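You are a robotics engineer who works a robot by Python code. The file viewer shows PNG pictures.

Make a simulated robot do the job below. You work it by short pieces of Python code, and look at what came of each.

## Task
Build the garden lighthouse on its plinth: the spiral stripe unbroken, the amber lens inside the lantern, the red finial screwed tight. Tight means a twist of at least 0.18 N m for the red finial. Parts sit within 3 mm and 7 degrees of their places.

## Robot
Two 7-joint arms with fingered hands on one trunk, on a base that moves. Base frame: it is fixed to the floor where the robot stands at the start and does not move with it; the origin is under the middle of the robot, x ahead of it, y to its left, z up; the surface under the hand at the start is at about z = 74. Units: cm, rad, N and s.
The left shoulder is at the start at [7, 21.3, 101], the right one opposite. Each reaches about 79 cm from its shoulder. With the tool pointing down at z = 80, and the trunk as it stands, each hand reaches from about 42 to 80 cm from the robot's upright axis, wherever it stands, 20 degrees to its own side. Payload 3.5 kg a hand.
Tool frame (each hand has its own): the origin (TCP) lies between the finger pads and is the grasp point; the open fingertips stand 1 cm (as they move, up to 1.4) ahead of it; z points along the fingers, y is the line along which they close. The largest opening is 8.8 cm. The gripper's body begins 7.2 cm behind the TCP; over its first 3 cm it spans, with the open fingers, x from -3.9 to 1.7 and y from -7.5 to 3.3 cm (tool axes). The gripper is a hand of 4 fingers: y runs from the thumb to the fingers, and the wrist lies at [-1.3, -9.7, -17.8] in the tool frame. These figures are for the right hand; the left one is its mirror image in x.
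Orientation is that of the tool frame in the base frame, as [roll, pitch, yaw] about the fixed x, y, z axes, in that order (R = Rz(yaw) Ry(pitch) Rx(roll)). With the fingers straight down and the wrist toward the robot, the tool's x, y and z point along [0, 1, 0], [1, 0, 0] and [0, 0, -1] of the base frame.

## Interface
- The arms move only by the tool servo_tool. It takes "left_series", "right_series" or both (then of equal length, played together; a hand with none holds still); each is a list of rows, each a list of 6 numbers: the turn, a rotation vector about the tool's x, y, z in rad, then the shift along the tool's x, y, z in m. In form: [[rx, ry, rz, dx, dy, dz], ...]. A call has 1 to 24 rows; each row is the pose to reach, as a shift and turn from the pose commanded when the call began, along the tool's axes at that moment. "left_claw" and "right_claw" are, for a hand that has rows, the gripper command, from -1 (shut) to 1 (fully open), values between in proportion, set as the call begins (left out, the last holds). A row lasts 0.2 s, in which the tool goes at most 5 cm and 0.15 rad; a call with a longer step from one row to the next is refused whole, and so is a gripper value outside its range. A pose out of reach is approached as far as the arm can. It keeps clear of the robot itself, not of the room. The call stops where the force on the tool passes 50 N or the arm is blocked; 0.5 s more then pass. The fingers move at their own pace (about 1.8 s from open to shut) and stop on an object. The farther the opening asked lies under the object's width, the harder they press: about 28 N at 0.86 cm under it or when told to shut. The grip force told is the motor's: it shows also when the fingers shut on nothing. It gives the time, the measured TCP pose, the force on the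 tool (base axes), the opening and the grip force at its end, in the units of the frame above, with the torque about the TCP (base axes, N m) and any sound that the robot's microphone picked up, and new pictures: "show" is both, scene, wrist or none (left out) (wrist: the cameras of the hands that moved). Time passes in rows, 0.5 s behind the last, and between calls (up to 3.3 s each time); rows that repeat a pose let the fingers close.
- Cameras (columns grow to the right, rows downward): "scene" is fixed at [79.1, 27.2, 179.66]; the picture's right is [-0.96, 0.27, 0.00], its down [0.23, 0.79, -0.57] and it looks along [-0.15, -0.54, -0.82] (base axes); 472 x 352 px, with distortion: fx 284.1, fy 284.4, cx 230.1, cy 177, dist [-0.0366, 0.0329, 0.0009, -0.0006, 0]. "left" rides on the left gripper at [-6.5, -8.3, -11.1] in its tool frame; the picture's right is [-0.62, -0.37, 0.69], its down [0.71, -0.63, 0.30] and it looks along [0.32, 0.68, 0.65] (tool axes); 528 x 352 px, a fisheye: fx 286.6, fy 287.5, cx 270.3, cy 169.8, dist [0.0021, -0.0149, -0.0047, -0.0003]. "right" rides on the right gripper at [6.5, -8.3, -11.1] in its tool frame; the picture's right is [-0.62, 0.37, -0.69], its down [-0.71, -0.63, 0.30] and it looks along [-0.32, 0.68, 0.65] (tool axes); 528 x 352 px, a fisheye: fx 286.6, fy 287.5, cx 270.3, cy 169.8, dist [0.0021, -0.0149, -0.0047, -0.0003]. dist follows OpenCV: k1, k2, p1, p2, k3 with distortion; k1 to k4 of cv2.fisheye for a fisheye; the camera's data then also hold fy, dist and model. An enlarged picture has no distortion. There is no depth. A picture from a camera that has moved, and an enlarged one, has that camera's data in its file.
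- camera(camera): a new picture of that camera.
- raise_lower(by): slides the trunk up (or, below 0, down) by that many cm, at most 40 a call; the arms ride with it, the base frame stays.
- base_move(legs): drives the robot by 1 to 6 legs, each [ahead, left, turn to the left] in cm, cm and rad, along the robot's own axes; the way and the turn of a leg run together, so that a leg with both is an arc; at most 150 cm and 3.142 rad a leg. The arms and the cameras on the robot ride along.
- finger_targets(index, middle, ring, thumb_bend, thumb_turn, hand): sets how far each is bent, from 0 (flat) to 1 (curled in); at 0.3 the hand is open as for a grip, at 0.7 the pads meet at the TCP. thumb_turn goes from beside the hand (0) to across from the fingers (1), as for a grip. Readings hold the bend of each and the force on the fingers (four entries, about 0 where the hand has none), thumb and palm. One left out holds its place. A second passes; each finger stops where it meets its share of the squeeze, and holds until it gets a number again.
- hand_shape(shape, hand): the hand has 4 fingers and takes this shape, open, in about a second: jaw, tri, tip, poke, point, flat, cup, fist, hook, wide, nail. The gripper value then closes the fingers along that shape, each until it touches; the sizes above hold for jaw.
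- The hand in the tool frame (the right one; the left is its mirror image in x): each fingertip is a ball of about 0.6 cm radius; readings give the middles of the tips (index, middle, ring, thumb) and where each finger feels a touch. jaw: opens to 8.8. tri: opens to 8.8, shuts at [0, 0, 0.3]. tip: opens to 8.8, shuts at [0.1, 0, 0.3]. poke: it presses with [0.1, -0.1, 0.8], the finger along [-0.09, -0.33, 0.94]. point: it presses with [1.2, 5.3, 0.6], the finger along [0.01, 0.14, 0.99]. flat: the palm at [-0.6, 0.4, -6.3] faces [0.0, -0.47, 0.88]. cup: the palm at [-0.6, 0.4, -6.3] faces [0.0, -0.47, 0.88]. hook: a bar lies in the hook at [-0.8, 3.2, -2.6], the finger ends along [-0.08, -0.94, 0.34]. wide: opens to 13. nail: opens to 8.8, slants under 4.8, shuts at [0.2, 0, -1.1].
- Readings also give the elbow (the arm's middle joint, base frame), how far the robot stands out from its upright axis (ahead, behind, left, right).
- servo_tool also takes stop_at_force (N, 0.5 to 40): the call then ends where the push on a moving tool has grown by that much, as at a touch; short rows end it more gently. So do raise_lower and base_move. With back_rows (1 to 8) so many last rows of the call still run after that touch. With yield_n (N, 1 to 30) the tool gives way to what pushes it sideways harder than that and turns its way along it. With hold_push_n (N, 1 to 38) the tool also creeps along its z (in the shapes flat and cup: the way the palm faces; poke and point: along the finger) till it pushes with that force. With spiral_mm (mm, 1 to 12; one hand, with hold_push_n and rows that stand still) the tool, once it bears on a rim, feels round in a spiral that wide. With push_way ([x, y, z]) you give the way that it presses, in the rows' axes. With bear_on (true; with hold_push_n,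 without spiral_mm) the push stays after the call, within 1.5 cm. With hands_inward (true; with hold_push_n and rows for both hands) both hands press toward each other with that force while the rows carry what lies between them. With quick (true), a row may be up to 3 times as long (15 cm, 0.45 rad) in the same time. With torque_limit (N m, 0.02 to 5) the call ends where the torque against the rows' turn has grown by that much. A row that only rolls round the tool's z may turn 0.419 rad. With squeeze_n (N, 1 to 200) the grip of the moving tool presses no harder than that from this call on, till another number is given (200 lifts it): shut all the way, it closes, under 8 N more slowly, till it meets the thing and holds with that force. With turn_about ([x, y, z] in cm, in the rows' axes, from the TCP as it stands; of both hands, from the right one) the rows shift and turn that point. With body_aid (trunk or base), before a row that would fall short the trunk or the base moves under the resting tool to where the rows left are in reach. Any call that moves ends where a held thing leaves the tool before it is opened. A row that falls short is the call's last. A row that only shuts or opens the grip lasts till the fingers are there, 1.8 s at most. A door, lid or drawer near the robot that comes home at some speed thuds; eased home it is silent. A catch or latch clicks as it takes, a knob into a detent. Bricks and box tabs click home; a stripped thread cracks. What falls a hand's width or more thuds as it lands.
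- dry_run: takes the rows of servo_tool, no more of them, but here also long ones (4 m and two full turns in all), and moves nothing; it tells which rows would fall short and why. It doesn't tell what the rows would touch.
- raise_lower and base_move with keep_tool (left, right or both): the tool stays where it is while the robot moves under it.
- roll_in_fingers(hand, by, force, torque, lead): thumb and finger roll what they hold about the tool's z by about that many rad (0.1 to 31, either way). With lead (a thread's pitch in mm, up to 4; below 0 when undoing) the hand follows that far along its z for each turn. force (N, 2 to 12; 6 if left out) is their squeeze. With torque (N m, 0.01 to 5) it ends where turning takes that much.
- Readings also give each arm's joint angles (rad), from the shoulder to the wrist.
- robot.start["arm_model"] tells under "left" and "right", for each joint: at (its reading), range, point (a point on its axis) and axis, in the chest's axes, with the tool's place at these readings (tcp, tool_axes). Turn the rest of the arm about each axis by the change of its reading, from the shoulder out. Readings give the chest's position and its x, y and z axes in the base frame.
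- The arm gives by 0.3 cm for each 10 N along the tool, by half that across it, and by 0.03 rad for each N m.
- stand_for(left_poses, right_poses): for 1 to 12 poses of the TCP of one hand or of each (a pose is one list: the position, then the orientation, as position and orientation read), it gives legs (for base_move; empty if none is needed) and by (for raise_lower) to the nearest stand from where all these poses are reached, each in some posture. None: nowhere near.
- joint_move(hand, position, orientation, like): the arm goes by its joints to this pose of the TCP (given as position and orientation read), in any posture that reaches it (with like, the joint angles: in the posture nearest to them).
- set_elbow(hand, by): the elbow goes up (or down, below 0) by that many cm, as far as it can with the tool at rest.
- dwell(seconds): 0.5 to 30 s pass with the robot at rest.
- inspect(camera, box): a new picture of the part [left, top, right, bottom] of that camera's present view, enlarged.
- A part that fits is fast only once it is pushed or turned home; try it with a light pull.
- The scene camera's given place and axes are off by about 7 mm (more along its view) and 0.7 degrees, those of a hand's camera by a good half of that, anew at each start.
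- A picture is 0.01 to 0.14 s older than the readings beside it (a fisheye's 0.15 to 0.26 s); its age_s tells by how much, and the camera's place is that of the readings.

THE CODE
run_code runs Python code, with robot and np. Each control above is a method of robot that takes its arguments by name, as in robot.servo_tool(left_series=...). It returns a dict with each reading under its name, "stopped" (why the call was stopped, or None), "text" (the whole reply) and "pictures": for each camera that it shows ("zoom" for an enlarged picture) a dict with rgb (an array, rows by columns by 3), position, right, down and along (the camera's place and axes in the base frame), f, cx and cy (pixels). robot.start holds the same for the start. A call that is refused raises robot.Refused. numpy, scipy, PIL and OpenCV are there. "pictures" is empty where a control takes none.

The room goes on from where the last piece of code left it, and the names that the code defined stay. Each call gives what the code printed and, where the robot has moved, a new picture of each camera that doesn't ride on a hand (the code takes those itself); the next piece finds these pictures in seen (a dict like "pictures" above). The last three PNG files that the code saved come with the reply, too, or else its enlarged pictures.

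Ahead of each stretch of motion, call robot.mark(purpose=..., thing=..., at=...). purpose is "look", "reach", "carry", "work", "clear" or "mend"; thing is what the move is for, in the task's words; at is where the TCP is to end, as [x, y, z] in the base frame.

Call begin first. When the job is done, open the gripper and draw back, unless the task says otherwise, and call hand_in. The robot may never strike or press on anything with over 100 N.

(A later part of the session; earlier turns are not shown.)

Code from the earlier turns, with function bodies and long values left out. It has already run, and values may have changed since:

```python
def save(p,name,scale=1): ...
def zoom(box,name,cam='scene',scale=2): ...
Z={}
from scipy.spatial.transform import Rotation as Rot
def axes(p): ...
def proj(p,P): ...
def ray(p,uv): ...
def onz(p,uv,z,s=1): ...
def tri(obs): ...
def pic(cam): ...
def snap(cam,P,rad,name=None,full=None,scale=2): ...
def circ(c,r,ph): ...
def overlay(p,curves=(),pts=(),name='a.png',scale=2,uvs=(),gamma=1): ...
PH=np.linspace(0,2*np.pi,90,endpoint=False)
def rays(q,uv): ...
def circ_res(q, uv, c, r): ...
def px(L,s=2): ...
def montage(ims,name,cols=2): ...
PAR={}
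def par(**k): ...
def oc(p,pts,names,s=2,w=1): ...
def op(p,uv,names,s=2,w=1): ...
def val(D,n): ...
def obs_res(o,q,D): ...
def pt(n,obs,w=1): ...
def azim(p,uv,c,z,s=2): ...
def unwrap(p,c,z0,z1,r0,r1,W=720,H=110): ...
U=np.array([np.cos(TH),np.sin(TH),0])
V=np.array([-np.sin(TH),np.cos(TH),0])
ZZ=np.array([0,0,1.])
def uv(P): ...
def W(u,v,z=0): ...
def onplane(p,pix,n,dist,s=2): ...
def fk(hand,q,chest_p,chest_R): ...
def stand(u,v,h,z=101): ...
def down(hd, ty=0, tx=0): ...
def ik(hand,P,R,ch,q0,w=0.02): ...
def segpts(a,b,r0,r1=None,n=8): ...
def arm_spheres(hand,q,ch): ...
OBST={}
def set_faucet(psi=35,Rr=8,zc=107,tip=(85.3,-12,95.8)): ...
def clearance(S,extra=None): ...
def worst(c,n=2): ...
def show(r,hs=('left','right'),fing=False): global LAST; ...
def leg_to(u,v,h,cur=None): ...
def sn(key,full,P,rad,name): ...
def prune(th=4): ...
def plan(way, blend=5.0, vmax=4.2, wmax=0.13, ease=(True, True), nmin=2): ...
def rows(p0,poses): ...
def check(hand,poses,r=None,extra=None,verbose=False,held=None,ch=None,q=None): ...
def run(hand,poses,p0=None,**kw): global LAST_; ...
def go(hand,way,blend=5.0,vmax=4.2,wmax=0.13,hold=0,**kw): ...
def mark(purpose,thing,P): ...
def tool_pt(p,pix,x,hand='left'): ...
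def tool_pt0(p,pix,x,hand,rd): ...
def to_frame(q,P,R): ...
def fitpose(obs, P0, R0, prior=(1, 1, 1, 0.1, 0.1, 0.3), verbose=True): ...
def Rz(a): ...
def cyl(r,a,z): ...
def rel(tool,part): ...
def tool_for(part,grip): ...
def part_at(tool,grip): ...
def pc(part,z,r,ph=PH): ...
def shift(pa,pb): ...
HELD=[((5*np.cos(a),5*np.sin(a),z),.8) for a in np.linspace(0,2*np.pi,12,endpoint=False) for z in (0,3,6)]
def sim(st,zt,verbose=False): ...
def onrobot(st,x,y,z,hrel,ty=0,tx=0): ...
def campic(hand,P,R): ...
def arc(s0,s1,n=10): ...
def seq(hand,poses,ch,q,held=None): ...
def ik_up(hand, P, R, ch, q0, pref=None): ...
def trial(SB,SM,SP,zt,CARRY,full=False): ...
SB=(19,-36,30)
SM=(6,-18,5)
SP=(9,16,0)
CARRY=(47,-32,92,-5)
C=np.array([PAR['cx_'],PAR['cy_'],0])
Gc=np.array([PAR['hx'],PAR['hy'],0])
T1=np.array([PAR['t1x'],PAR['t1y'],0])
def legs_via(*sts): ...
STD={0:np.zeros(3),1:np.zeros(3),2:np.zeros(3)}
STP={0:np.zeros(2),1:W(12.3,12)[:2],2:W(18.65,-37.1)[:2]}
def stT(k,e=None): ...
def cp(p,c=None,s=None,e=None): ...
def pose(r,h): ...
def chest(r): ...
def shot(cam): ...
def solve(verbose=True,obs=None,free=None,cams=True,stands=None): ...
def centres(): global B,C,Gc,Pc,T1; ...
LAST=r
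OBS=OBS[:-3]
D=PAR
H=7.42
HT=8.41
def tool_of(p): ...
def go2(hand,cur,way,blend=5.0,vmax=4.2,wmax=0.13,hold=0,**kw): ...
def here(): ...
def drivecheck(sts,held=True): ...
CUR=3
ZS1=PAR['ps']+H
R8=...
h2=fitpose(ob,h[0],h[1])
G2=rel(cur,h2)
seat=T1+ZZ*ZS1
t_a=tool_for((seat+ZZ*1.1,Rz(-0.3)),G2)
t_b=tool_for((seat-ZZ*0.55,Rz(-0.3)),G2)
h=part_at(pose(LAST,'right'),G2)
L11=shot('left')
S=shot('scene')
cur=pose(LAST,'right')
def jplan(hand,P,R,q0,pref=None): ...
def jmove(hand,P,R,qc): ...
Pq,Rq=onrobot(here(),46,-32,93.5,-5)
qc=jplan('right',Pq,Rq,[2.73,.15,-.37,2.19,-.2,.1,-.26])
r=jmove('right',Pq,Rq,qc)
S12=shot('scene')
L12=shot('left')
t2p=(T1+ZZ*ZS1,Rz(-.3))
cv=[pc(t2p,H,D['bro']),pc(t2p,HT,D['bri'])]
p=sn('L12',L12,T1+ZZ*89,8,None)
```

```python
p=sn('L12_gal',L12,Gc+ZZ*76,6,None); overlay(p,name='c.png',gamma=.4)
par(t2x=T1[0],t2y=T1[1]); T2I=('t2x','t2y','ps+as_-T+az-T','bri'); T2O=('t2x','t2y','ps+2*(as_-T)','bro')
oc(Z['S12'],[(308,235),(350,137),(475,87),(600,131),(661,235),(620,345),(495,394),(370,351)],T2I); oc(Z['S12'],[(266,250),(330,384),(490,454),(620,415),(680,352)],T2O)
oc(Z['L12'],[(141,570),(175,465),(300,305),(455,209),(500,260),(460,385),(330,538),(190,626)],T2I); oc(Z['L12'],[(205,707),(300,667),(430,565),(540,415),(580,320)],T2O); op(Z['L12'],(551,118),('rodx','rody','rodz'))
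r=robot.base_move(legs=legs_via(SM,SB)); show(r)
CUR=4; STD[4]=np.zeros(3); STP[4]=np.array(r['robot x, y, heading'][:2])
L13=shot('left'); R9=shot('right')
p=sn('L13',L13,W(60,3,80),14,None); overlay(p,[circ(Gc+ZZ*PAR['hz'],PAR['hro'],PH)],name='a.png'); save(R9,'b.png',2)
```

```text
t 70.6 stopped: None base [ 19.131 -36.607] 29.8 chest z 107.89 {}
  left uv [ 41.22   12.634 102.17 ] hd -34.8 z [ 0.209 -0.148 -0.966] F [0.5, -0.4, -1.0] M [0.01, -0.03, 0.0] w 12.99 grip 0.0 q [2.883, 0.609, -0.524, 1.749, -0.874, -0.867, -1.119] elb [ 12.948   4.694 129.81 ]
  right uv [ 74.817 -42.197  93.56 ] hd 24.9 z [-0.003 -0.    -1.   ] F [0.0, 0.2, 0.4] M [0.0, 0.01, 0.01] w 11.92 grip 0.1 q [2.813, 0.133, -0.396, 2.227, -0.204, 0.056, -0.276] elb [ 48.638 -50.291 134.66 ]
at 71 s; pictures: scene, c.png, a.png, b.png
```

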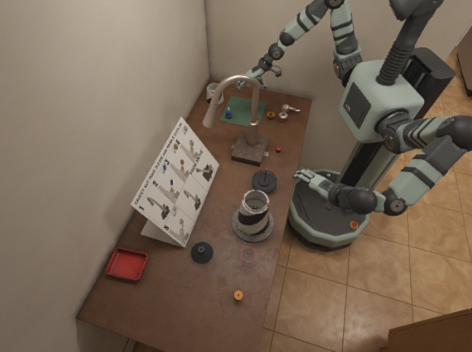

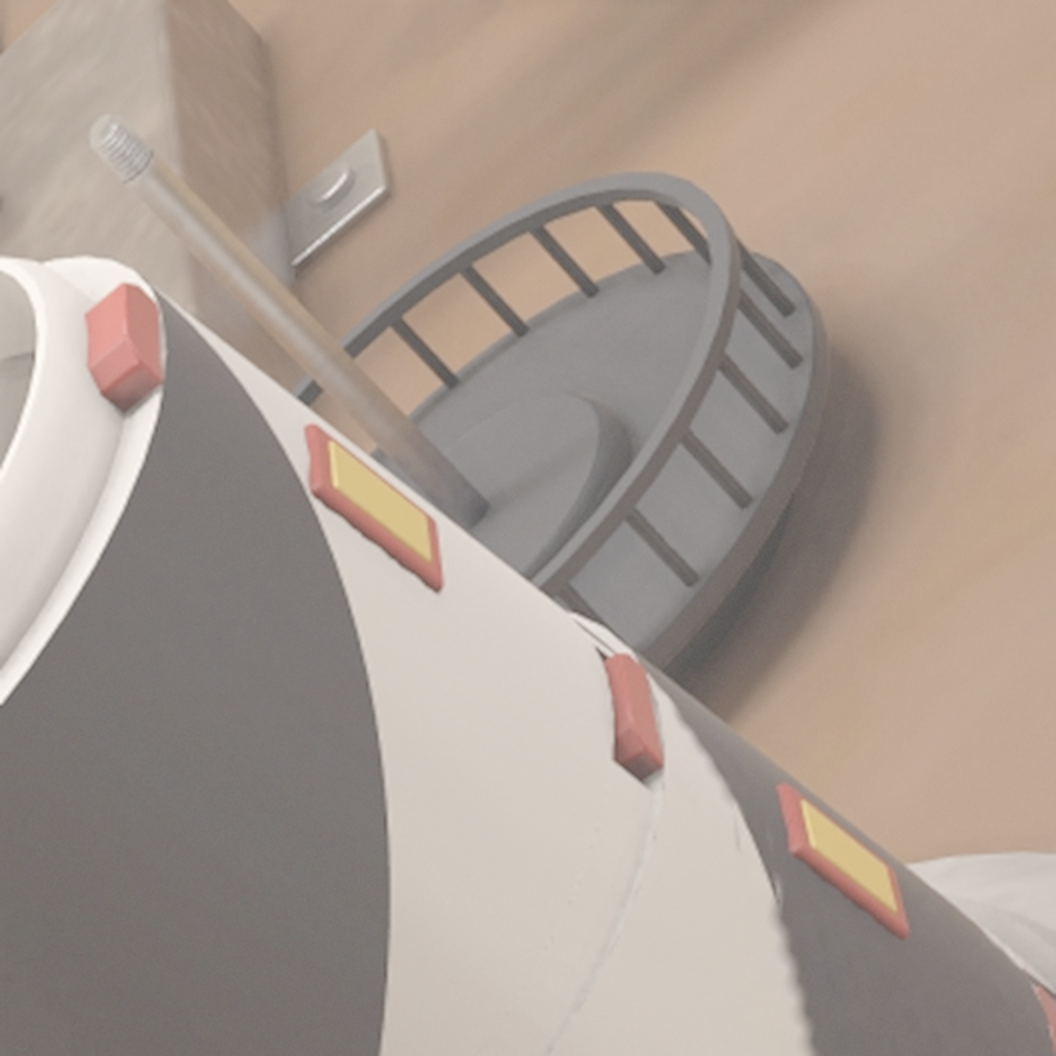

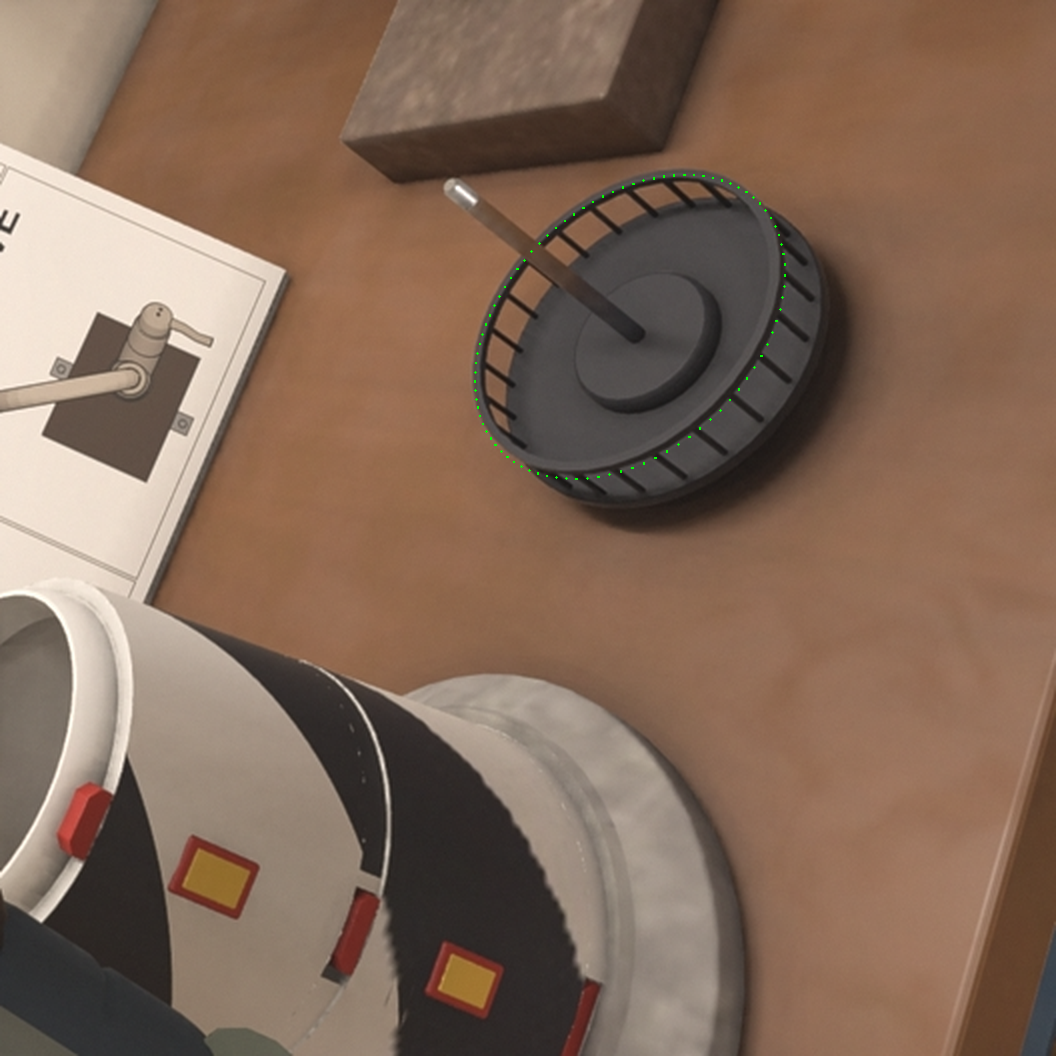

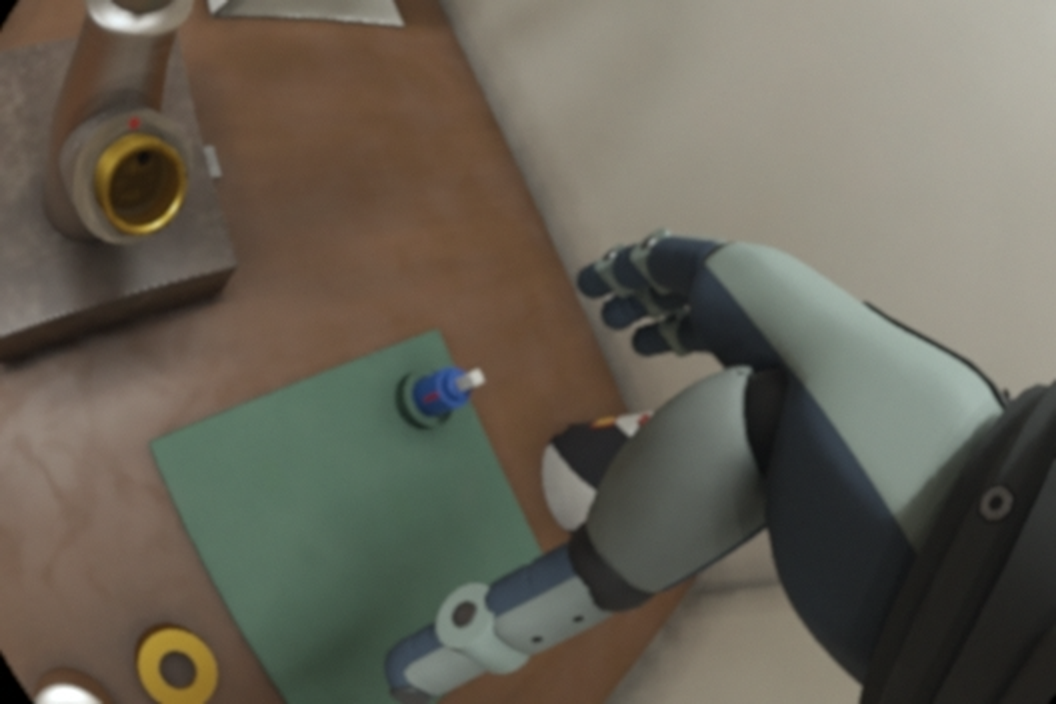

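```python
n0=len(OBS); p=Z['L13']
op(p,(452,186),('rodx','rody','rodz')); op(p,(606,97),('fb1x','fb1y','fb1z')); op(p,(341,140),('fb2x','fb2y','fb2z')); op(p,(663,149),('fb1x','fb1y','T'))
oc(p,[(690,170),(474,380),(570,471),(781,260)],('hx','hy','hz','hro')); oc(p,[(132,680),(110,600),(120,775),(80,875)],T2O); oc(p,[(72,680),(50,603),(55,785)],T2I)
solve(obs=OBS[n0:],free=[],cams=False,stands=[4])
Rg=down(-15); Pg=C-Rg@[-0.4,0.0,0]+ZZ*80.9
way=[(Pg+ZZ*9-U*1,Rg),(Pg+ZZ*4.2,Rg)]
ps=plan([pose(LAST,'right')]+way,4,vmax=3.8); check('right',ps); print(len(ps))
d=robot.dry_run(right_series=rows(pose(LAST,'right'),ps+[(Pg,Rg)])); print(d['text'])
if d['text'].startswith('every row'):
    mark('reach','top tower section',Pg)
    r=run('right',ps+[ps[-1]],right_claw=0.52)
    R10=shot('right'); p=sn('R10',R10,C+ZZ*79.5,6.3,None); overlay(p,[circ(C+ZZ*PAR['cs'],PAR['cro'],PH),circ(C+ZZ*PAR['T'],PAR['cR'],PH)],name='a.png')
```

```text
stands {4: [-0.05, 0.05, 4.01]} [0.101 0.114 0.002]
ik err 0.00 q end [ 2.084  0.354 -0.325  1.164  0.099 -0.277  0.301] [(1.1, 'back', 'fing'), (9.3, 'table', 'fing'), (9.9, 'cart', 'fing'), (11.3, 'rwall', 'upper'), (12.6, 'faucet', 'cam')]
10
every row is in reach
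right fingertips at the last pose, as now bent (base frame): [[59.1, -100.2, 81.6], [58.1, -101.2, 81.5], [57.1, -102.2, 81.7], [50.0, -91.0, 81.7]]
t 73.7 stopped: None base [ 19.136 -36.615] 29.8 chest z 107.89 {}
  right uv [ 97.202 -51.221  85.   ] hd -14.9 z [ 0.001  0.001 -1.   ] F [-0.2, 0.2, -0.2] M [-0.03, -0.05, 0.04] w 9.88 grip 0.0 q [2.103, 0.349, -0.333, 1.197, 0.094, -0.258, 0.304] elb [ 62.982 -49.047 119.8  ]
   tips [[0.55, 5.55, -0.05], [-0.89, 5.62, 0.14], [-2.31, 5.58, -0.28], [0.05, -5.5, -0.19]] bend [0.27, 0.26, 0.26, 0.08, 0.98] ff [0.0, 0.0, 0.0, 0.1, 0.1, 0.1] {}
at 74 s; pictures: scene, a.png
```

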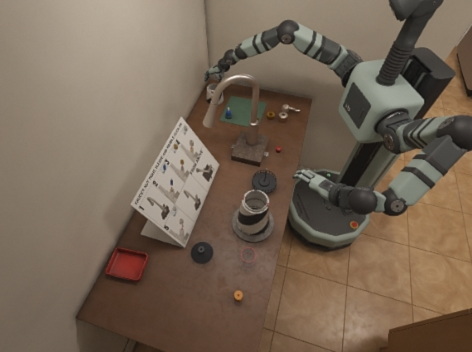

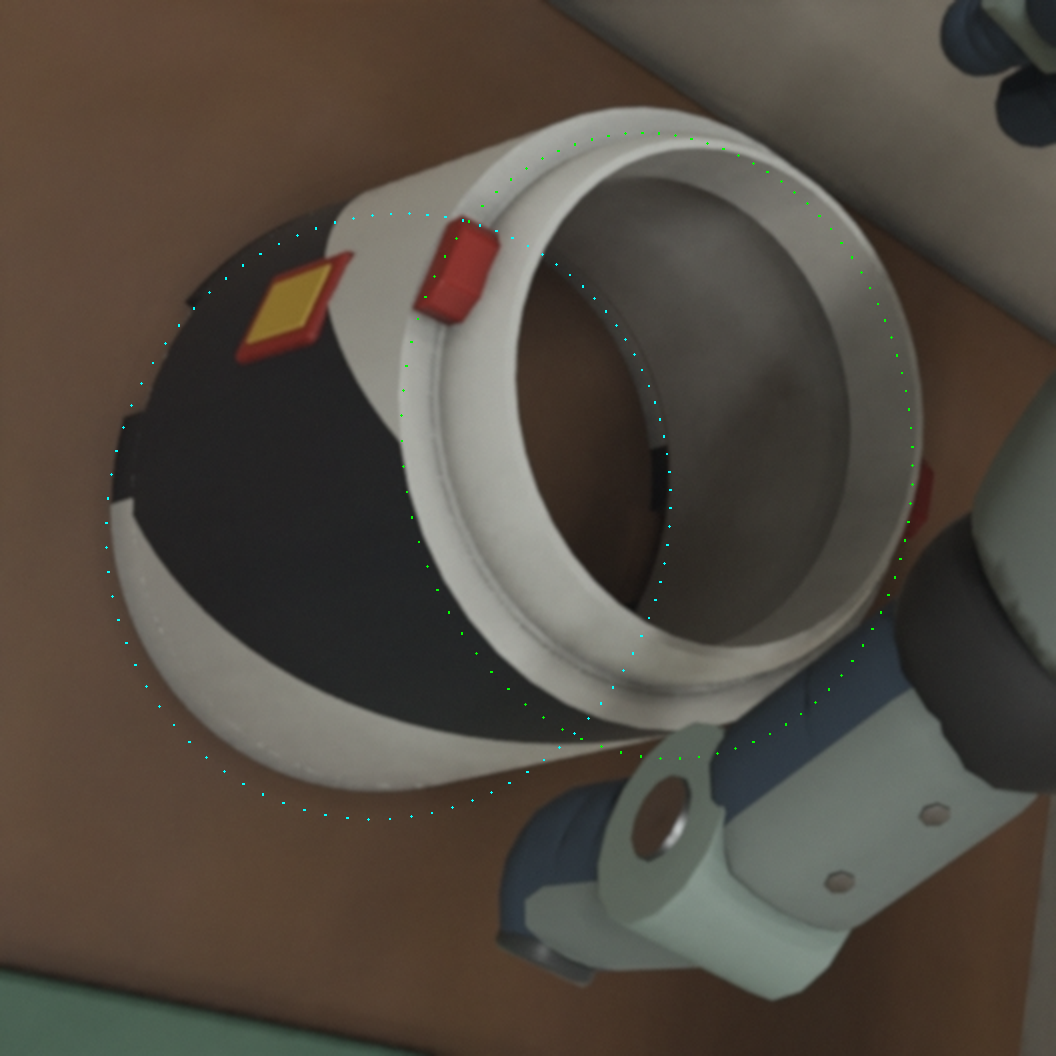

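```python
p=Z['R10']; n1=len(OBS)
cI=[(516,380),(535,275),(600,186),(690,149),(790,178),(870,265),(917,420),(890,560),(800,632),(730,646),(640,612),(560,528)]
cO=[(400,400),(445,240),(530,140),(640,107),(420,540),(480,645),(580,712),(670,730)]
cB=[(110,505),(135,625),(220,737),(380,791),(240,253),(310,212)]
oc(p,cI,('cx_','cy_','cz','cri')); oc(p,cO,('cx_','cy_','cs','cro')); oc(p,cB,('cx_','cy_','T','cR'))
r=solve(verbose=False); prune(); r=solve(); centres(); D=PAR
hC=fitpose([('c',p,cI,(HT,D['cri'])),('c',p,cO,(H,D['cro'])),('c',p,cB,(0,D['cR']))],C+ZZ*D['T'],Rz(92),prior=(1,1,1,.002,.002,.001))
print('key',[azim(p,u,hC[0],hC[0][2]+H) for u in [(459,217),(414,306)]],'notch',[azim(p,u,hC[0],hC[0][2]) for u in [(186,302),(123,417)]],'step',azim(p,(110,503),hC[0],hC[0][2]))
cur=tool_of(R10); print(cur[1].T@(hC[0]+ZZ*H-cur[0]))
Pg=hC[0]*[1,1,0]-Rg@[-0.35,0.0,0]+ZZ*(hC[0][2]+H-0.75)
mark('reach','top tower section',Pg)
r=go2('right',cur,[(np.array([Pg[0],Pg[1],83.6]),Rg),(Pg,Rg)],blend=1,vmax=1.0,stop_at_force=6)
if not r['stopped']:
    r=robot.servo_tool(right_series=[[0,0,0,0,0,0]]*2,right_claw=-1); show(r,('right',),True)
```

```text
T 74.19; lx 71.33; ly 7.34; lz 77.72; lr 1.45; lh 0.38; gx 64.10; gy -4.56; gz 79.60; gri 2.48; gro 2.86; rx 80.10; ry -11.65; rz 78.32; rr 1.19; rh 0.38; rR 4.28; rZ 75.01; px_ 57.67; py -18.35; pz 78.13; pri 5.48; pR 8.40; ax 94.63; ay 0.05; az 82.61; ari 4.70; aR 6.36; aro 5.57; as_ 81.64; winx 88.65; winy 0.26; winz 78.58; rodx 47.06; rody -34.85; rodz 85.87; fb1x 45.64; fb1y -44.47; fb1z 77.86; fb2x 57.22; fb2y -51.90; fb2z 77.86; bx 67.71; by -71.43; bz 82.60; bri 3.90; bR 5.57; bro 4.78; bs 81.59; cx_ 54.35; cy_ -96.02; cz 82.61; cri 3.13; cR 4.80; cro 4.00; cs 81.66; hx 47.06; hy -34.85; hz 77.94; hro 5.32; hd 76.05; hb 2.31; hbz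 76.75; hdR 5.44; fx 34.05; fy -51.06; fr0 1.10; fr1 1.40; fz1 76.52; fzt 77.83; ps 77.20; pro 6.35; bc1x 86.14; bc1y -15.43; bc1z 74.55; bc2x 76.05; bc2y -58.61; bc2z 100.51; t1x 57.59; t1y -18.27; t2x 57.67; t2y -18.30
scene [-3.698  6.164  2.458] [-0.275  0.494 -0.325] sd [0.818 1.151 1.054 0.141 0.113 0.106]
left [-2.098 -4.098 -1.426] [-0.04  -0.206 -0.598] sd [1.    0.896 0.951 0.074 0.062 0.078]
right [ 5.243 -2.411 -4.714] [0.079 0.051 0.026] sd [1.269 1.199 1.13  0.071 0.073 0.101]
stands {1: [0.01, 0.03, 0.13], 2: [-0.07, 0.4, -0.65], 3: [-0.29, -0.22, 2.56], 4: [-0.08, 0.26, 0.65]} [0.083 0.082 0.001 0.097 0.161 0.002 0.107 0.108 0.002 0.113 0.133 0.002]
bad right1 ('fx', 'fy', 'fzt') [-4.9  1.7 -0.3]
bad left23 ('px_', 'py', 'T', 'pR') [ 4.7 -0.6]
B [ 95.501 -23.779   0.   ] C [ 97.471 -51.697   0.   ] Pc [58.484 15.555  0.   ] T1 [58.373 15.585  0.   ] G [58.416 -4.057  0.   ]
fit [ 97.479 -51.698  74.183] axis [ 0.    -0.001  1.   ] az 92.0 sd [0.012 0.018 0.031 0.002 0.002 0.001] rms [1.7, 2.0, 0.8]
key [(48.3, 3.92), (66.5, 3.98)] notch [(47.4, 4.8), (70.2, 4.83)] step (84.6, 4.83)
[-0.338  0.446  3.635]
t 76.0 stopped: None base [ 19.136 -36.615] 29.8 chest z 107.78 {}
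  right uv [ 97.561 -51.269  80.69 ] hd -15.1 z [-0.     0.001 -1.   ] F [0.2, 0.4, 0.4] M [0.0, 0.03, -0.03] w 9.88 grip 0.0 q [1.976, 0.372, -0.297, 1.117, 0.089, -0.22, 0.326] elb [ 64.002 -49.12  116.36 ]
   tips [[0.55, 5.55, -0.05], [-0.89, 5.62, 0.14], [-2.31, 5.58, -0.28], [0.05, -5.5, -0.19]] bend [0.27, 0.26, 0.26, 0.08, 0.98] ff [0.0, 0.0, 0.1, 0.0, 0.0, 0.0] {}
t 77.8 stopped: None base [ 19.136 -36.615] 29.8 chest z 107.78 {}
  right uv [ 97.599 -51.162  80.78 ] hd -15.1 z [ 0.006  0.    -1.   ] F [0.5, 0.3, 1.4] M [-0.07, -0.11, 0.0] w 7.74 grip 28.4 q [1.976, 0.37, -0.297, 1.119, 0.089, -0.215, 0.326] elb [ 64.002 -49.12  116.36 ]
   tips [[0.49, 4.24, 0.38], [-1.03, 4.43, 0.3], [-2.43, 4.07, 0.0], [0.07, -4.26, 0.31]] bend [0.36, 0.35, 0.39, 0.34, 0.97] ff [15.8, 9.5, 4.3, 0.0, 29.7, 0.0] {'right_touch': [[0.37, 3.9, 0.06], [-0.99, 4.1, 0.36], [-2.24, 3.65, 0.1], [0.16, -3.81, -0.53]]}
at 78 s; pictures: scene
```

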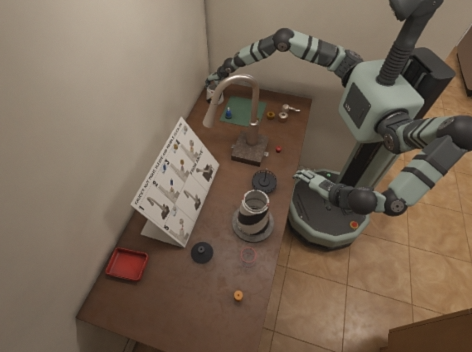

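```python
cur=pose(LAST,'right'); Pq,Rq=onrobot(here(),*CARRY)
way=[(cur[0]+ZZ*10.5,cur[1]),(Pq,Rq)]
ps=plan([cur]+way,6,vmax=3.4); check('right',ps,held=HELD); print(len(ps),uv(Pq))
mark('carry','top tower section',T1+ZZ*99)
r=run('right',ps+[ps[-1]])
R11=shot('right'); P,R=tool_of(R11)
p=sn('R11',R11,P+R@[-.4,0,1.5],6,'a.png')
drivecheck([SM,SP])
```

```text
ik err 0.00 q end [ 2.74   0.148 -0.365  2.178 -0.195  0.086 -0.258] [(0.5, 'table', 'held'), (1.0, 'back', 'fing'), (4.1, 'cart', 'held'), (6.4, 'faucet', 'held'), (11.5, 'rwall', 'upper')]
12 [ 75.619 -40.82   92.   ]
t 80.8 stopped: None base [ 19.136 -36.615] 29.8 chest z 107.85 {}
  right uv [ 75.753 -40.938  92.15 ] hd 24.9 z [-0.006 -0.003 -1.   ] F [0.3, -0.3, -0.7] M [-0.02, 0.02, 0.0] w 7.71 grip 27.8 q [2.747, 0.145, -0.372, 2.182, -0.197, 0.079, -0.262] elb [ 50.148 -49.683 133.78 ]
   tips [[0.45, 4.28, 0.36], [-1.03, 4.43, 0.3], [-2.44, 4.02, -0.01], [0.09, -4.29, 0.36]] bend [0.36, 0.36, 0.39, 0.34, 0.98] ff [14.6, 9.3, 4.5, 0.0, 28.5, 0.0] {'right_touch': [[0.54, 3.87, 0.05], [-0.87, 4.11, 0.33], [-2.27, 3.71, 0.07], [-0.03, -3.92, -0.49]]}
[ 19. -36.  30.] [ 76. -41.  92.] [(6.4, 'cart', 'held'), (6.5, 'faucet', 'held')] [(12.7, 'tower', 'fing')]
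[ 15. -32.  24.] [ 71. -43.  92.] [(6.7, 'faucet', 'held'), (10.0, 'cart', 'held')] [(12.0, 'tower', 'fing')]
[ 11. -28.  17.] [ 66. -44.  92.] [(8.2, 'faucet', 'held'), (14.3, 'cart', 'held')] [(11.4, 'tower', 'fing')]
[  8. -23.  11.] [ 61. -45.  92.] [(10.6, 'faucet', 'held'), (16.2, 'rwall', 'fore')] [(10.8, 'tower', 'fing')]
[  6. -18.   5.] [ 56. -46.  92.] [(13.6, 'faucet', 'held'), (17.2, 'rwall', 'wrist')] [(10.4, 'tower', 'fing')]
[  6. -18.   5.] [ 56. -46.  92.] [(13.6, 'faucet', 'held'), (17.2, 'rwall', 'wrist')] [(10.4, 'tower', 'fing')]
[ 6. -9.  4.] [ 56. -38.  92.] [(8.5, 'faucet', 'held'), (23.8, 'cart', 'fing')] [(10.5, 'tower', 'fing')]
[ 7. -1.  2.] [ 56. -31.  92.] [(5.4, 'faucet', 'fing'), (19.0, 'gallery', 'held')] [(13.2, 'tower', 'fing')]
[8. 8. 1.] [ 56. -24.  92.] [(3.2, 'faucet', 'fing'), (12.8, 'gallery', 'held')] [(18.1, 'tower', 'fing')]
[ 9. 16. -0.] [ 56. -16.  92.] [(4.9, 'faucet', 'fing'), (6.1, 'gallery', 'held')] [(24.3, 'tower', 'fing')]
at 81 s; pictures: scene, a.png
```

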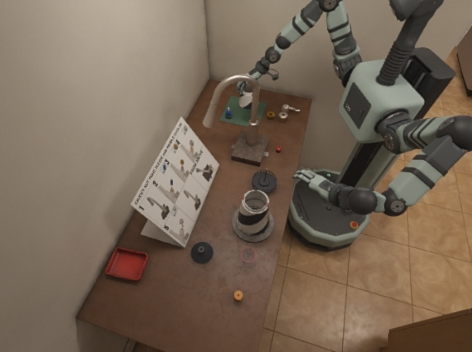

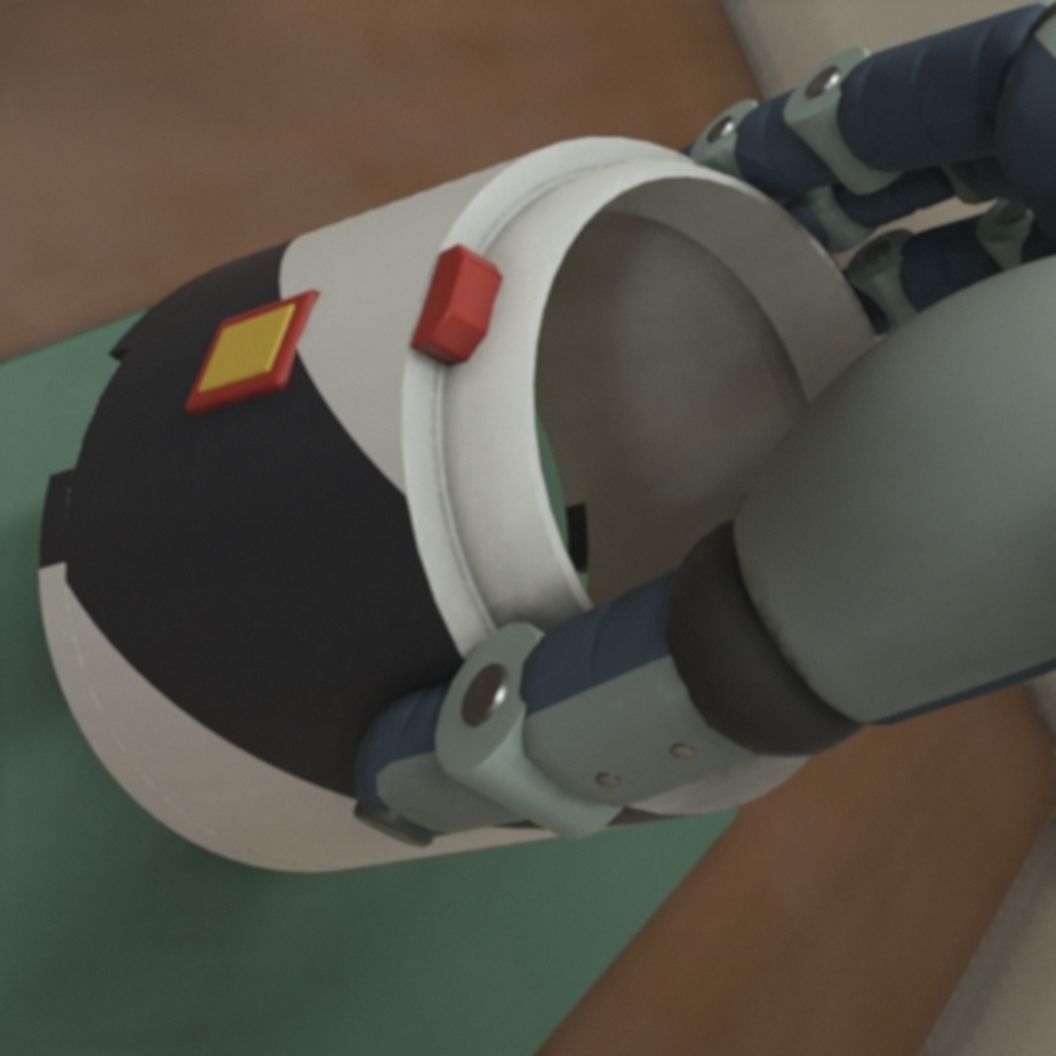

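```python
p=Z['R11']; D=PAR
ob=[('c',p,[(534,400),(548,290),(600,208),(680,177),(760,197),(835,268),(548,520),(580,592)],(HT,D['cri'])),
('c',p,[(401,440),(450,238),(520,160),(610,136),(418,555),(455,645)],(H,D['cro'])),
('c',p,[(39,575),(65,700),(150,808),(300,871),(170,292),(240,255)],(0,D['cR'])),
('p',p,(39,568),cyl(D['cR'],25.8,0)),('p',p,(110,352),cyl(D['cR'],-11.4,0)),('p',p,(50,477),cyl(D['cR'],11.4,0))]
cur=tool_of(R11); g0=rel((Pg,Rg),(hC[0],Rz(91))); h3=fitpose(ob,*part_at(cur,g0)); G3=rel(cur,h3); print(G3[0],g0[0])
r=robot.base_move(legs=legs_via(SM,SP)); show(r,fing=True)
CUR=5; STD[5]=np.zeros(3); STP[5]=np.array(r['robot x, y, heading'][:2])
T2=np.array([PAR['t2x'],PAR['t2y'],0]); ZS2=PAR['ps']+2*(PAR['as_']-PAR['T'])
L14=shot('left'); p=sn('L14',L14,T2+ZZ*88,10,None); overlay(p,[circ(T2+ZZ*ZS2,PAR['bro'],PH)],name='a.png')
R12=shot('right'); p=sn('R12',R12,Gc+ZZ*79,7,None); overlay(p,[circ(Gc+ZZ*PAR['hz'],PAR['hro'],PH)],name='b.png')
print('t2 keys',[azim(Z['S12'],u,T2,ZS2+.65) for u in [(296,172),(281,217),(685,283),(672,325)]])
```

```text
fit [ 75.686 -41.627  85.479] axis [0.008 0.004 1.   ] az 132.2 sd [0.019 0.015 0.036 0.002 0.003 0.006] rms [0.6, 0.7, 0.8, 0.2, 0.3, 0.2]
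[-0.571 -0.163  6.655] [-0.35 -0.    6.67]
t 84.3 stopped: None base [ 9.564 15.869] -0.4 chest z 108.02 {}
  left uv [ 53.465  48.165 101.98 ] hd -64.9 z [ 0.107 -0.236 -0.966] F [0.5, 0.0, 0.3] M [0.0, 0.02, -0.02] w 12.99 grip 0.2 q [2.889, 0.604, -0.525, 1.756, -0.874, -0.864, -1.119] elb [ 24.833  55.048 130.07 ]
   tips [[-0.6, 6.99, -1.16], [0.86, 7.11, -1.08], [2.27, 7.25, -1.44], [-0.06, -7.13, -1.32]] bend [0.13, 0.15, 0.12, 0.0, 1.0] ff [0.1, 0.0, 0.0, 0.1, 0.0, 0.0] {}
  right uv [ 56.3   -15.927  92.22 ] hd -5.1 z [-0.007  0.002 -1.   ] F [-0.5, -0.3, -1.6] M [-0.04, 0.02, -0.03] w 7.73 grip 28.1 q [2.747, 0.154, -0.375, 2.18, -0.202, 0.075, -0.265] elb [ 29.909 -11.209 133.28 ]
   tips [[0.46, 4.27, 0.34], [-0.91, 4.29, 0.35], [-2.27, 3.96, -0.03], [0.12, -4.31, 0.3]] bend [0.36, 0.36, 0.39, 0.34, 0.98] ff [14.7, 9.4, 5.0, 0.0, 27.2, 0.1] {'right_touch': [[0.35, 3.91, 0.18], [-0.78, 4.04, 0.38], [-2.19, 3.67, 0.15], [0.13, -3.98, -0.39]]}
t2 keys [(-40.1, 4.52), (-24.7, 4.53), (151.9, 4.46), (137.6, 4.47)]
at 84 s; pictures: scene, a.png, b.png
```

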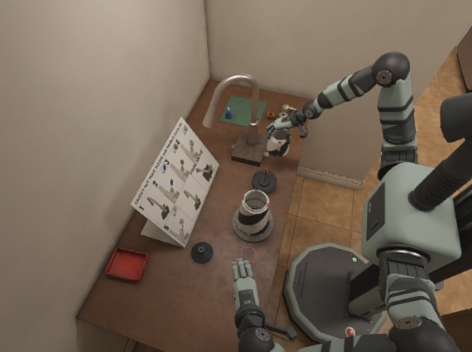

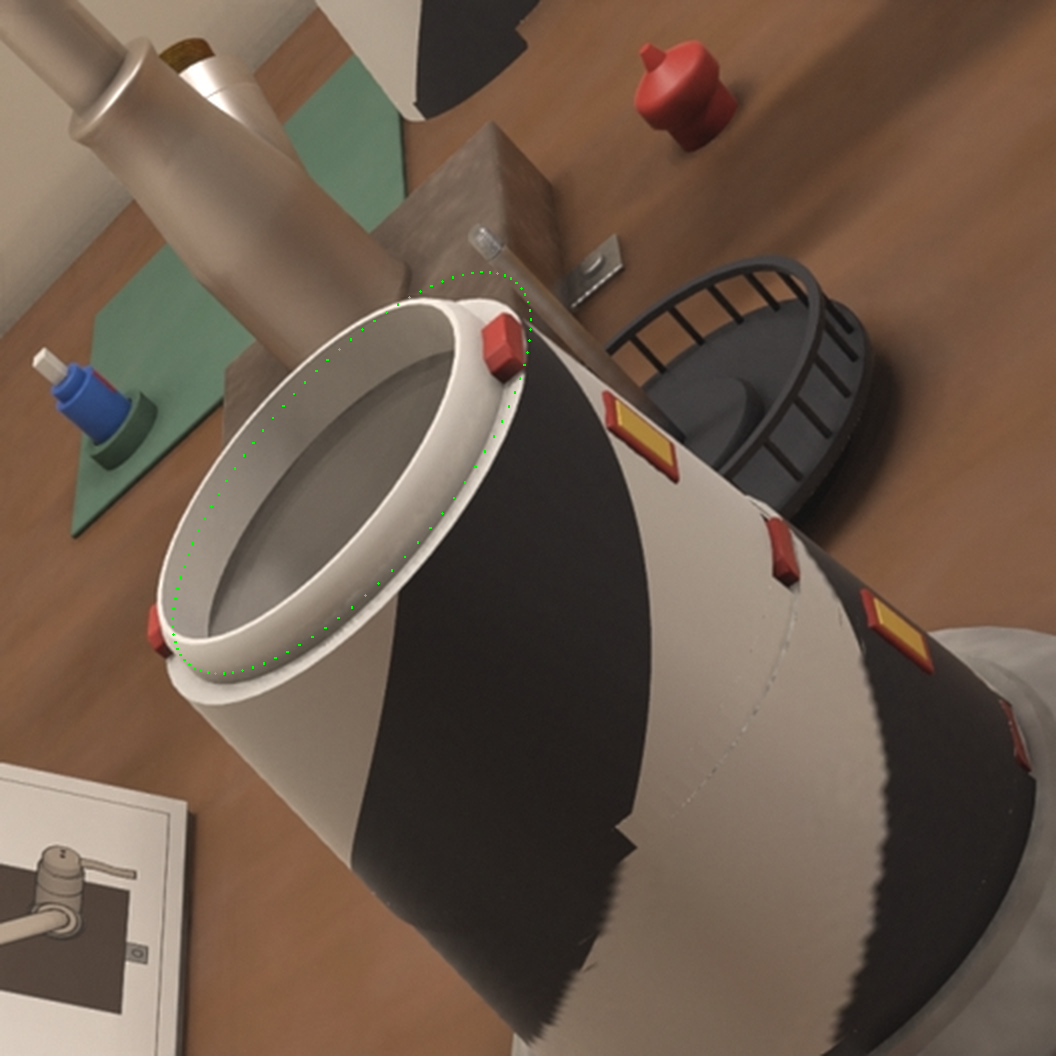

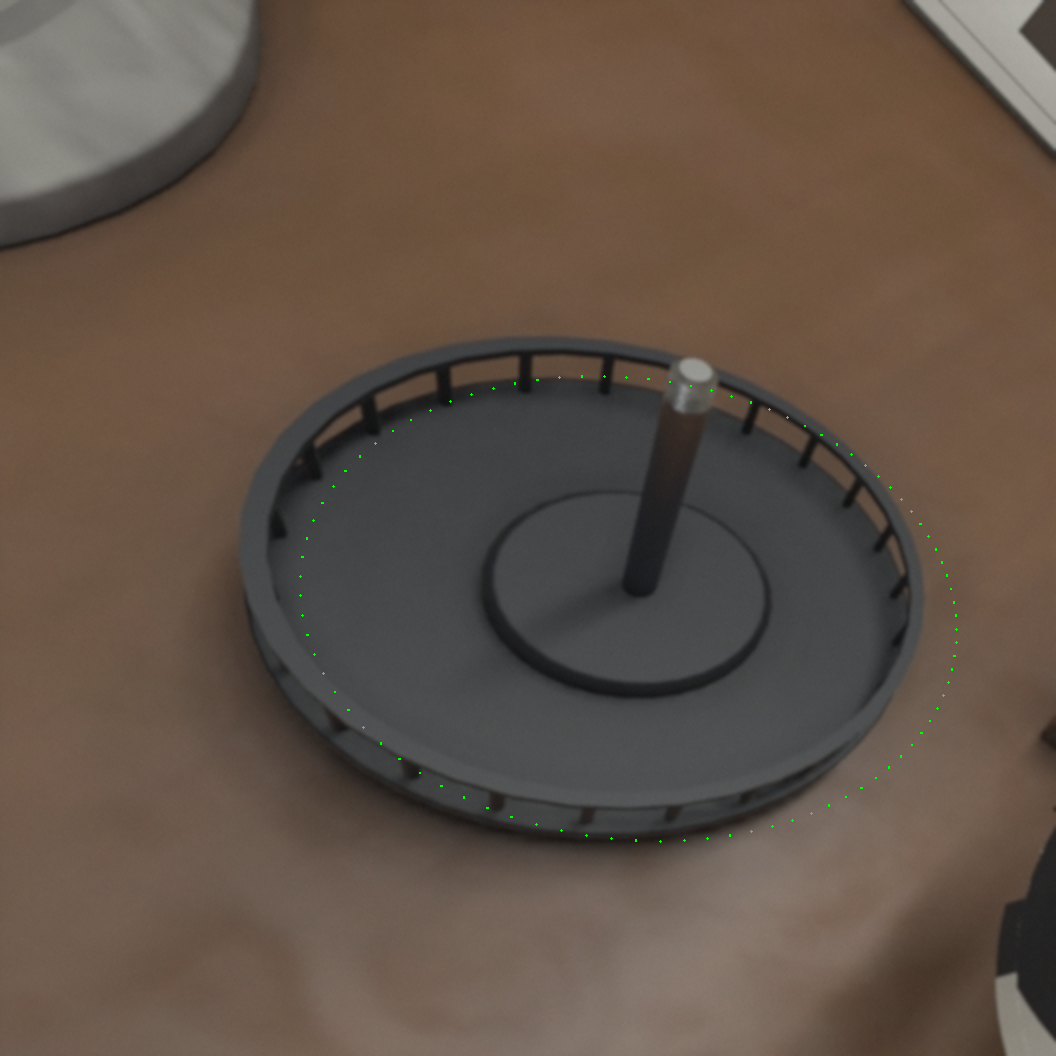

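```python
import inspect as _i
n0=len(OBS); p=Z['L14']
oc(p,[(161,595),(188,510),(290,378),(420,303),(453,340),(420,445),(320,567),(200,638)],T2I); oc(p,[(215,704),(300,670),(397,594),(480,480),(520,390)],T2O); op(p,(478,233),('rodx','rody','rodz')); op(p,(645,49),('fx','fy','fzt'))
p=Z['R12']; op(p,(695,373),('rodx','rody','rodz')); oc(p,[(240,545),(280,437),(400,360),(540,336),(780,400),(885,490),(924,600),(880,715),(760,784),(610,803),(450,776),(320,700)],('hx','hy','hz','hro'))
oc(p,[(10,247),(150,195),(240,112),(262,40)],('px_','py','T','pR'))
r=solve(verbose=False); prune(); r=solve(); centres(); D=PAR
T2=np.array([PAR['t2x'],PAR['t2y'],0]); H=PAR['as_']-PAR['T']; HT=PAR['az']-PAR['T']; ZS2=PAR['ps']+2*H; print(uv(T2),ZS2,H,HT)
HELD3=[((-.5+r_*np.cos(a),r_*np.sin(a),z),.5) for a in np.linspace(0,2*np.pi,12,endpoint=False) for z,r_ in ((0,3.6),(3,3.9),(6.3,4.4))]
cur=pose(LAST,'right')
tgt=tool_for((T2+ZZ*(ZS2+2.0),Rz(178.7)),G3); zc=ZS2+3.3+G3[0][2]
way=[(cur[0]+ZZ*5+V*1,down(0)),(W(58,3,zc),down(45)),(np.array([*tgt[0][:2],zc]),tgt[1]),tgt]
ps=plan([cur]+way,[3,8,1],vmax=3.6); ps+=[ps[-1]]
check('right',ps,held=HELD3); print(len(ps),uv(tgt[0]))
d=robot.dry_run(right_series=rows(cur,ps)); print(d['text'])
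if d['text'].startswith('every row'):
    mark('carry','top tower section',tgt[0]-ZZ*2)
    r=run('right',ps)
    R13=shot('right'); L15=shot('left'); S=shot('scene')
    h=part_at(tool_of(R13),G3); t2p=(T2+ZZ*ZS2,Rz(0)); cv=[pc(h,H,D['cro']),pc(h,0,D['cR']),pc(t2p,0,D['bro'])]
    p=sn('R13',R13,T2+ZZ*95,7,None); overlay(p,cv,name='a.png')
    p=sn('L15',L15,T2+ZZ*95,7.5,None); overlay(p,cv,name='b.png')
    p=sn('S15',S,T2+ZZ*95,7.5,None); overlay(p,cv,name='c.png')
```

```text
T 74.17; lx 71.35; ly 7.34; lz 77.71; lr 1.45; lh 0.38; gx 64.12; gy -4.56; gz 79.59; gri 2.48; gro 2.86; rx 80.12; ry -11.65; rz 78.31; rr 1.19; rh 0.38; rR 4.28; rZ 75.00; px_ 57.68; py -18.35; pz 78.12; pri 5.48; pR 8.40; ax 94.66; ay 0.04; az 82.60; ari 4.70; aR 6.36; aro 5.57; as_ 81.62; winx 88.67; winy 0.25; winz 78.57; rodx 47.07; rody -34.84; rodz 85.85; fb1x 45.66; fb1y -44.47; fb1z 77.85; fb2x 57.23; fb2y -51.89; fb2z 77.85; bx 67.72; by -71.42; bz 82.58; bri 3.89; bR 5.57; bro 4.78; bs 81.57; cx_ 54.35; cy_ -96.00; cz 82.59; cri 3.13; cR 4.80; cro 4.00; cs 81.64; hx 47.07; hy -34.84; hz 77.93; hro 5.32; hd 76.04; hb 2.31; hbz 76.74; hdR 5.44; fx 34.07; fy -51.05; fr0 1.10; fr1 1.40; fz1 76.50; fzt 77.82; ps 77.19; pro 6.35; bc1x 86.16; bc1y -15.44; bc1z 74.53; bc2x 76.06; bc2y -58.61; bc2z 100.50; t1x 57.61; t1y -18.27; t2x 57.69; t2y -18.30
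scene [-3.462  5.939  2.384] [-0.318  0.477 -0.318] sd [0.814 1.124 1.045 0.135 0.112 0.106]
left [-1.838 -4.023 -1.526] [-0.027 -0.217 -0.577] sd [0.978 0.867 0.925 0.074 0.061 0.076]
right [ 5.399 -2.528 -4.721] [0.079 0.053 0.046] sd [1.223 1.164 1.095 0.07  0.072 0.098]
stands {1: [0.04, 0.06, -0.12], 2: [-0.06, 0.43, -0.75], 3: [-0.25, -0.19, 1.85], 4: [-0.06, 0.3, 0.33], 5: [-0.65, -0.76, 0.96]} [0.081 0.081 0.001 0.096 0.16  0.002 0.104 0.106 0.002 0.112 0.132 0.002 0.107 0.109 0.002]
bad right1 ('fx', 'fy', 'fzt') [-4.9  1.7 -0.3]
B [ 95.506 -23.769   0.   ] C [ 97.468 -51.678   0.   ] Pc [58.497 15.568  0.   ] T1 [58.39  15.598  0.   ] G [58.428 -4.044  0.   ]
[58.478 15.616  0.   ] 92.09119078013705 7.450025241746545 8.428153611405278
ik err 0.00 q end [ 2.645 -0.085  0.195  1.694 -0.612 -0.488 -0.623] [(0.8, 'tower', 'held'), (4.5, 'faucet', 'fing'), (6.1, 'gallery', 'held'), (11.9, 'table', 'held'), (23.8, 'board', 'held')]
15 [ 57.953  15.932 100.744]
every row is in reach
right fingertips at the last pose, as now bent (base frame): [[61.0, -14.3, 100.3], [61.9, -15.2, 100.3], [62.5, -16.5, 100.7], [54.6, -19.8, 100.4]]
t 88.2 stopped: None base [ 9.586 15.835] -0.3 chest z 107.85 {}
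  right uv [ 58.05   15.802 100.65 ] hd 71.7 z [ 0.006  0.004 -1.   ] F [-0.1, 0.1, -0.5] M [0.02, 0.02, 0.01] w 7.71 grip 28.2 q [2.649, -0.077, 0.204, 1.696, -0.602, -0.494, -0.632] elb [ 32.784  -2.481 132.8  ]
   tips [[0.48, 4.21, 0.42], [-0.9, 4.36, 0.36], [-2.32, 3.95, 0.13], [0.0, -4.3, 0.27]] bend [0.37, 0.36, 0.39, 0.34, 0.98] ff [13.3, 9.4, 5.2, 0.1, 27.0, 0.0] {'right_touch': [[0.37, 3.9, 0.2], [-0.9, 3.97, 0.42], [-2.21, 3.74, 0.13], [-0.05, -3.93, -0.41]]}
at 88 s; pictures: scene, a.png, b.png, c.png
```

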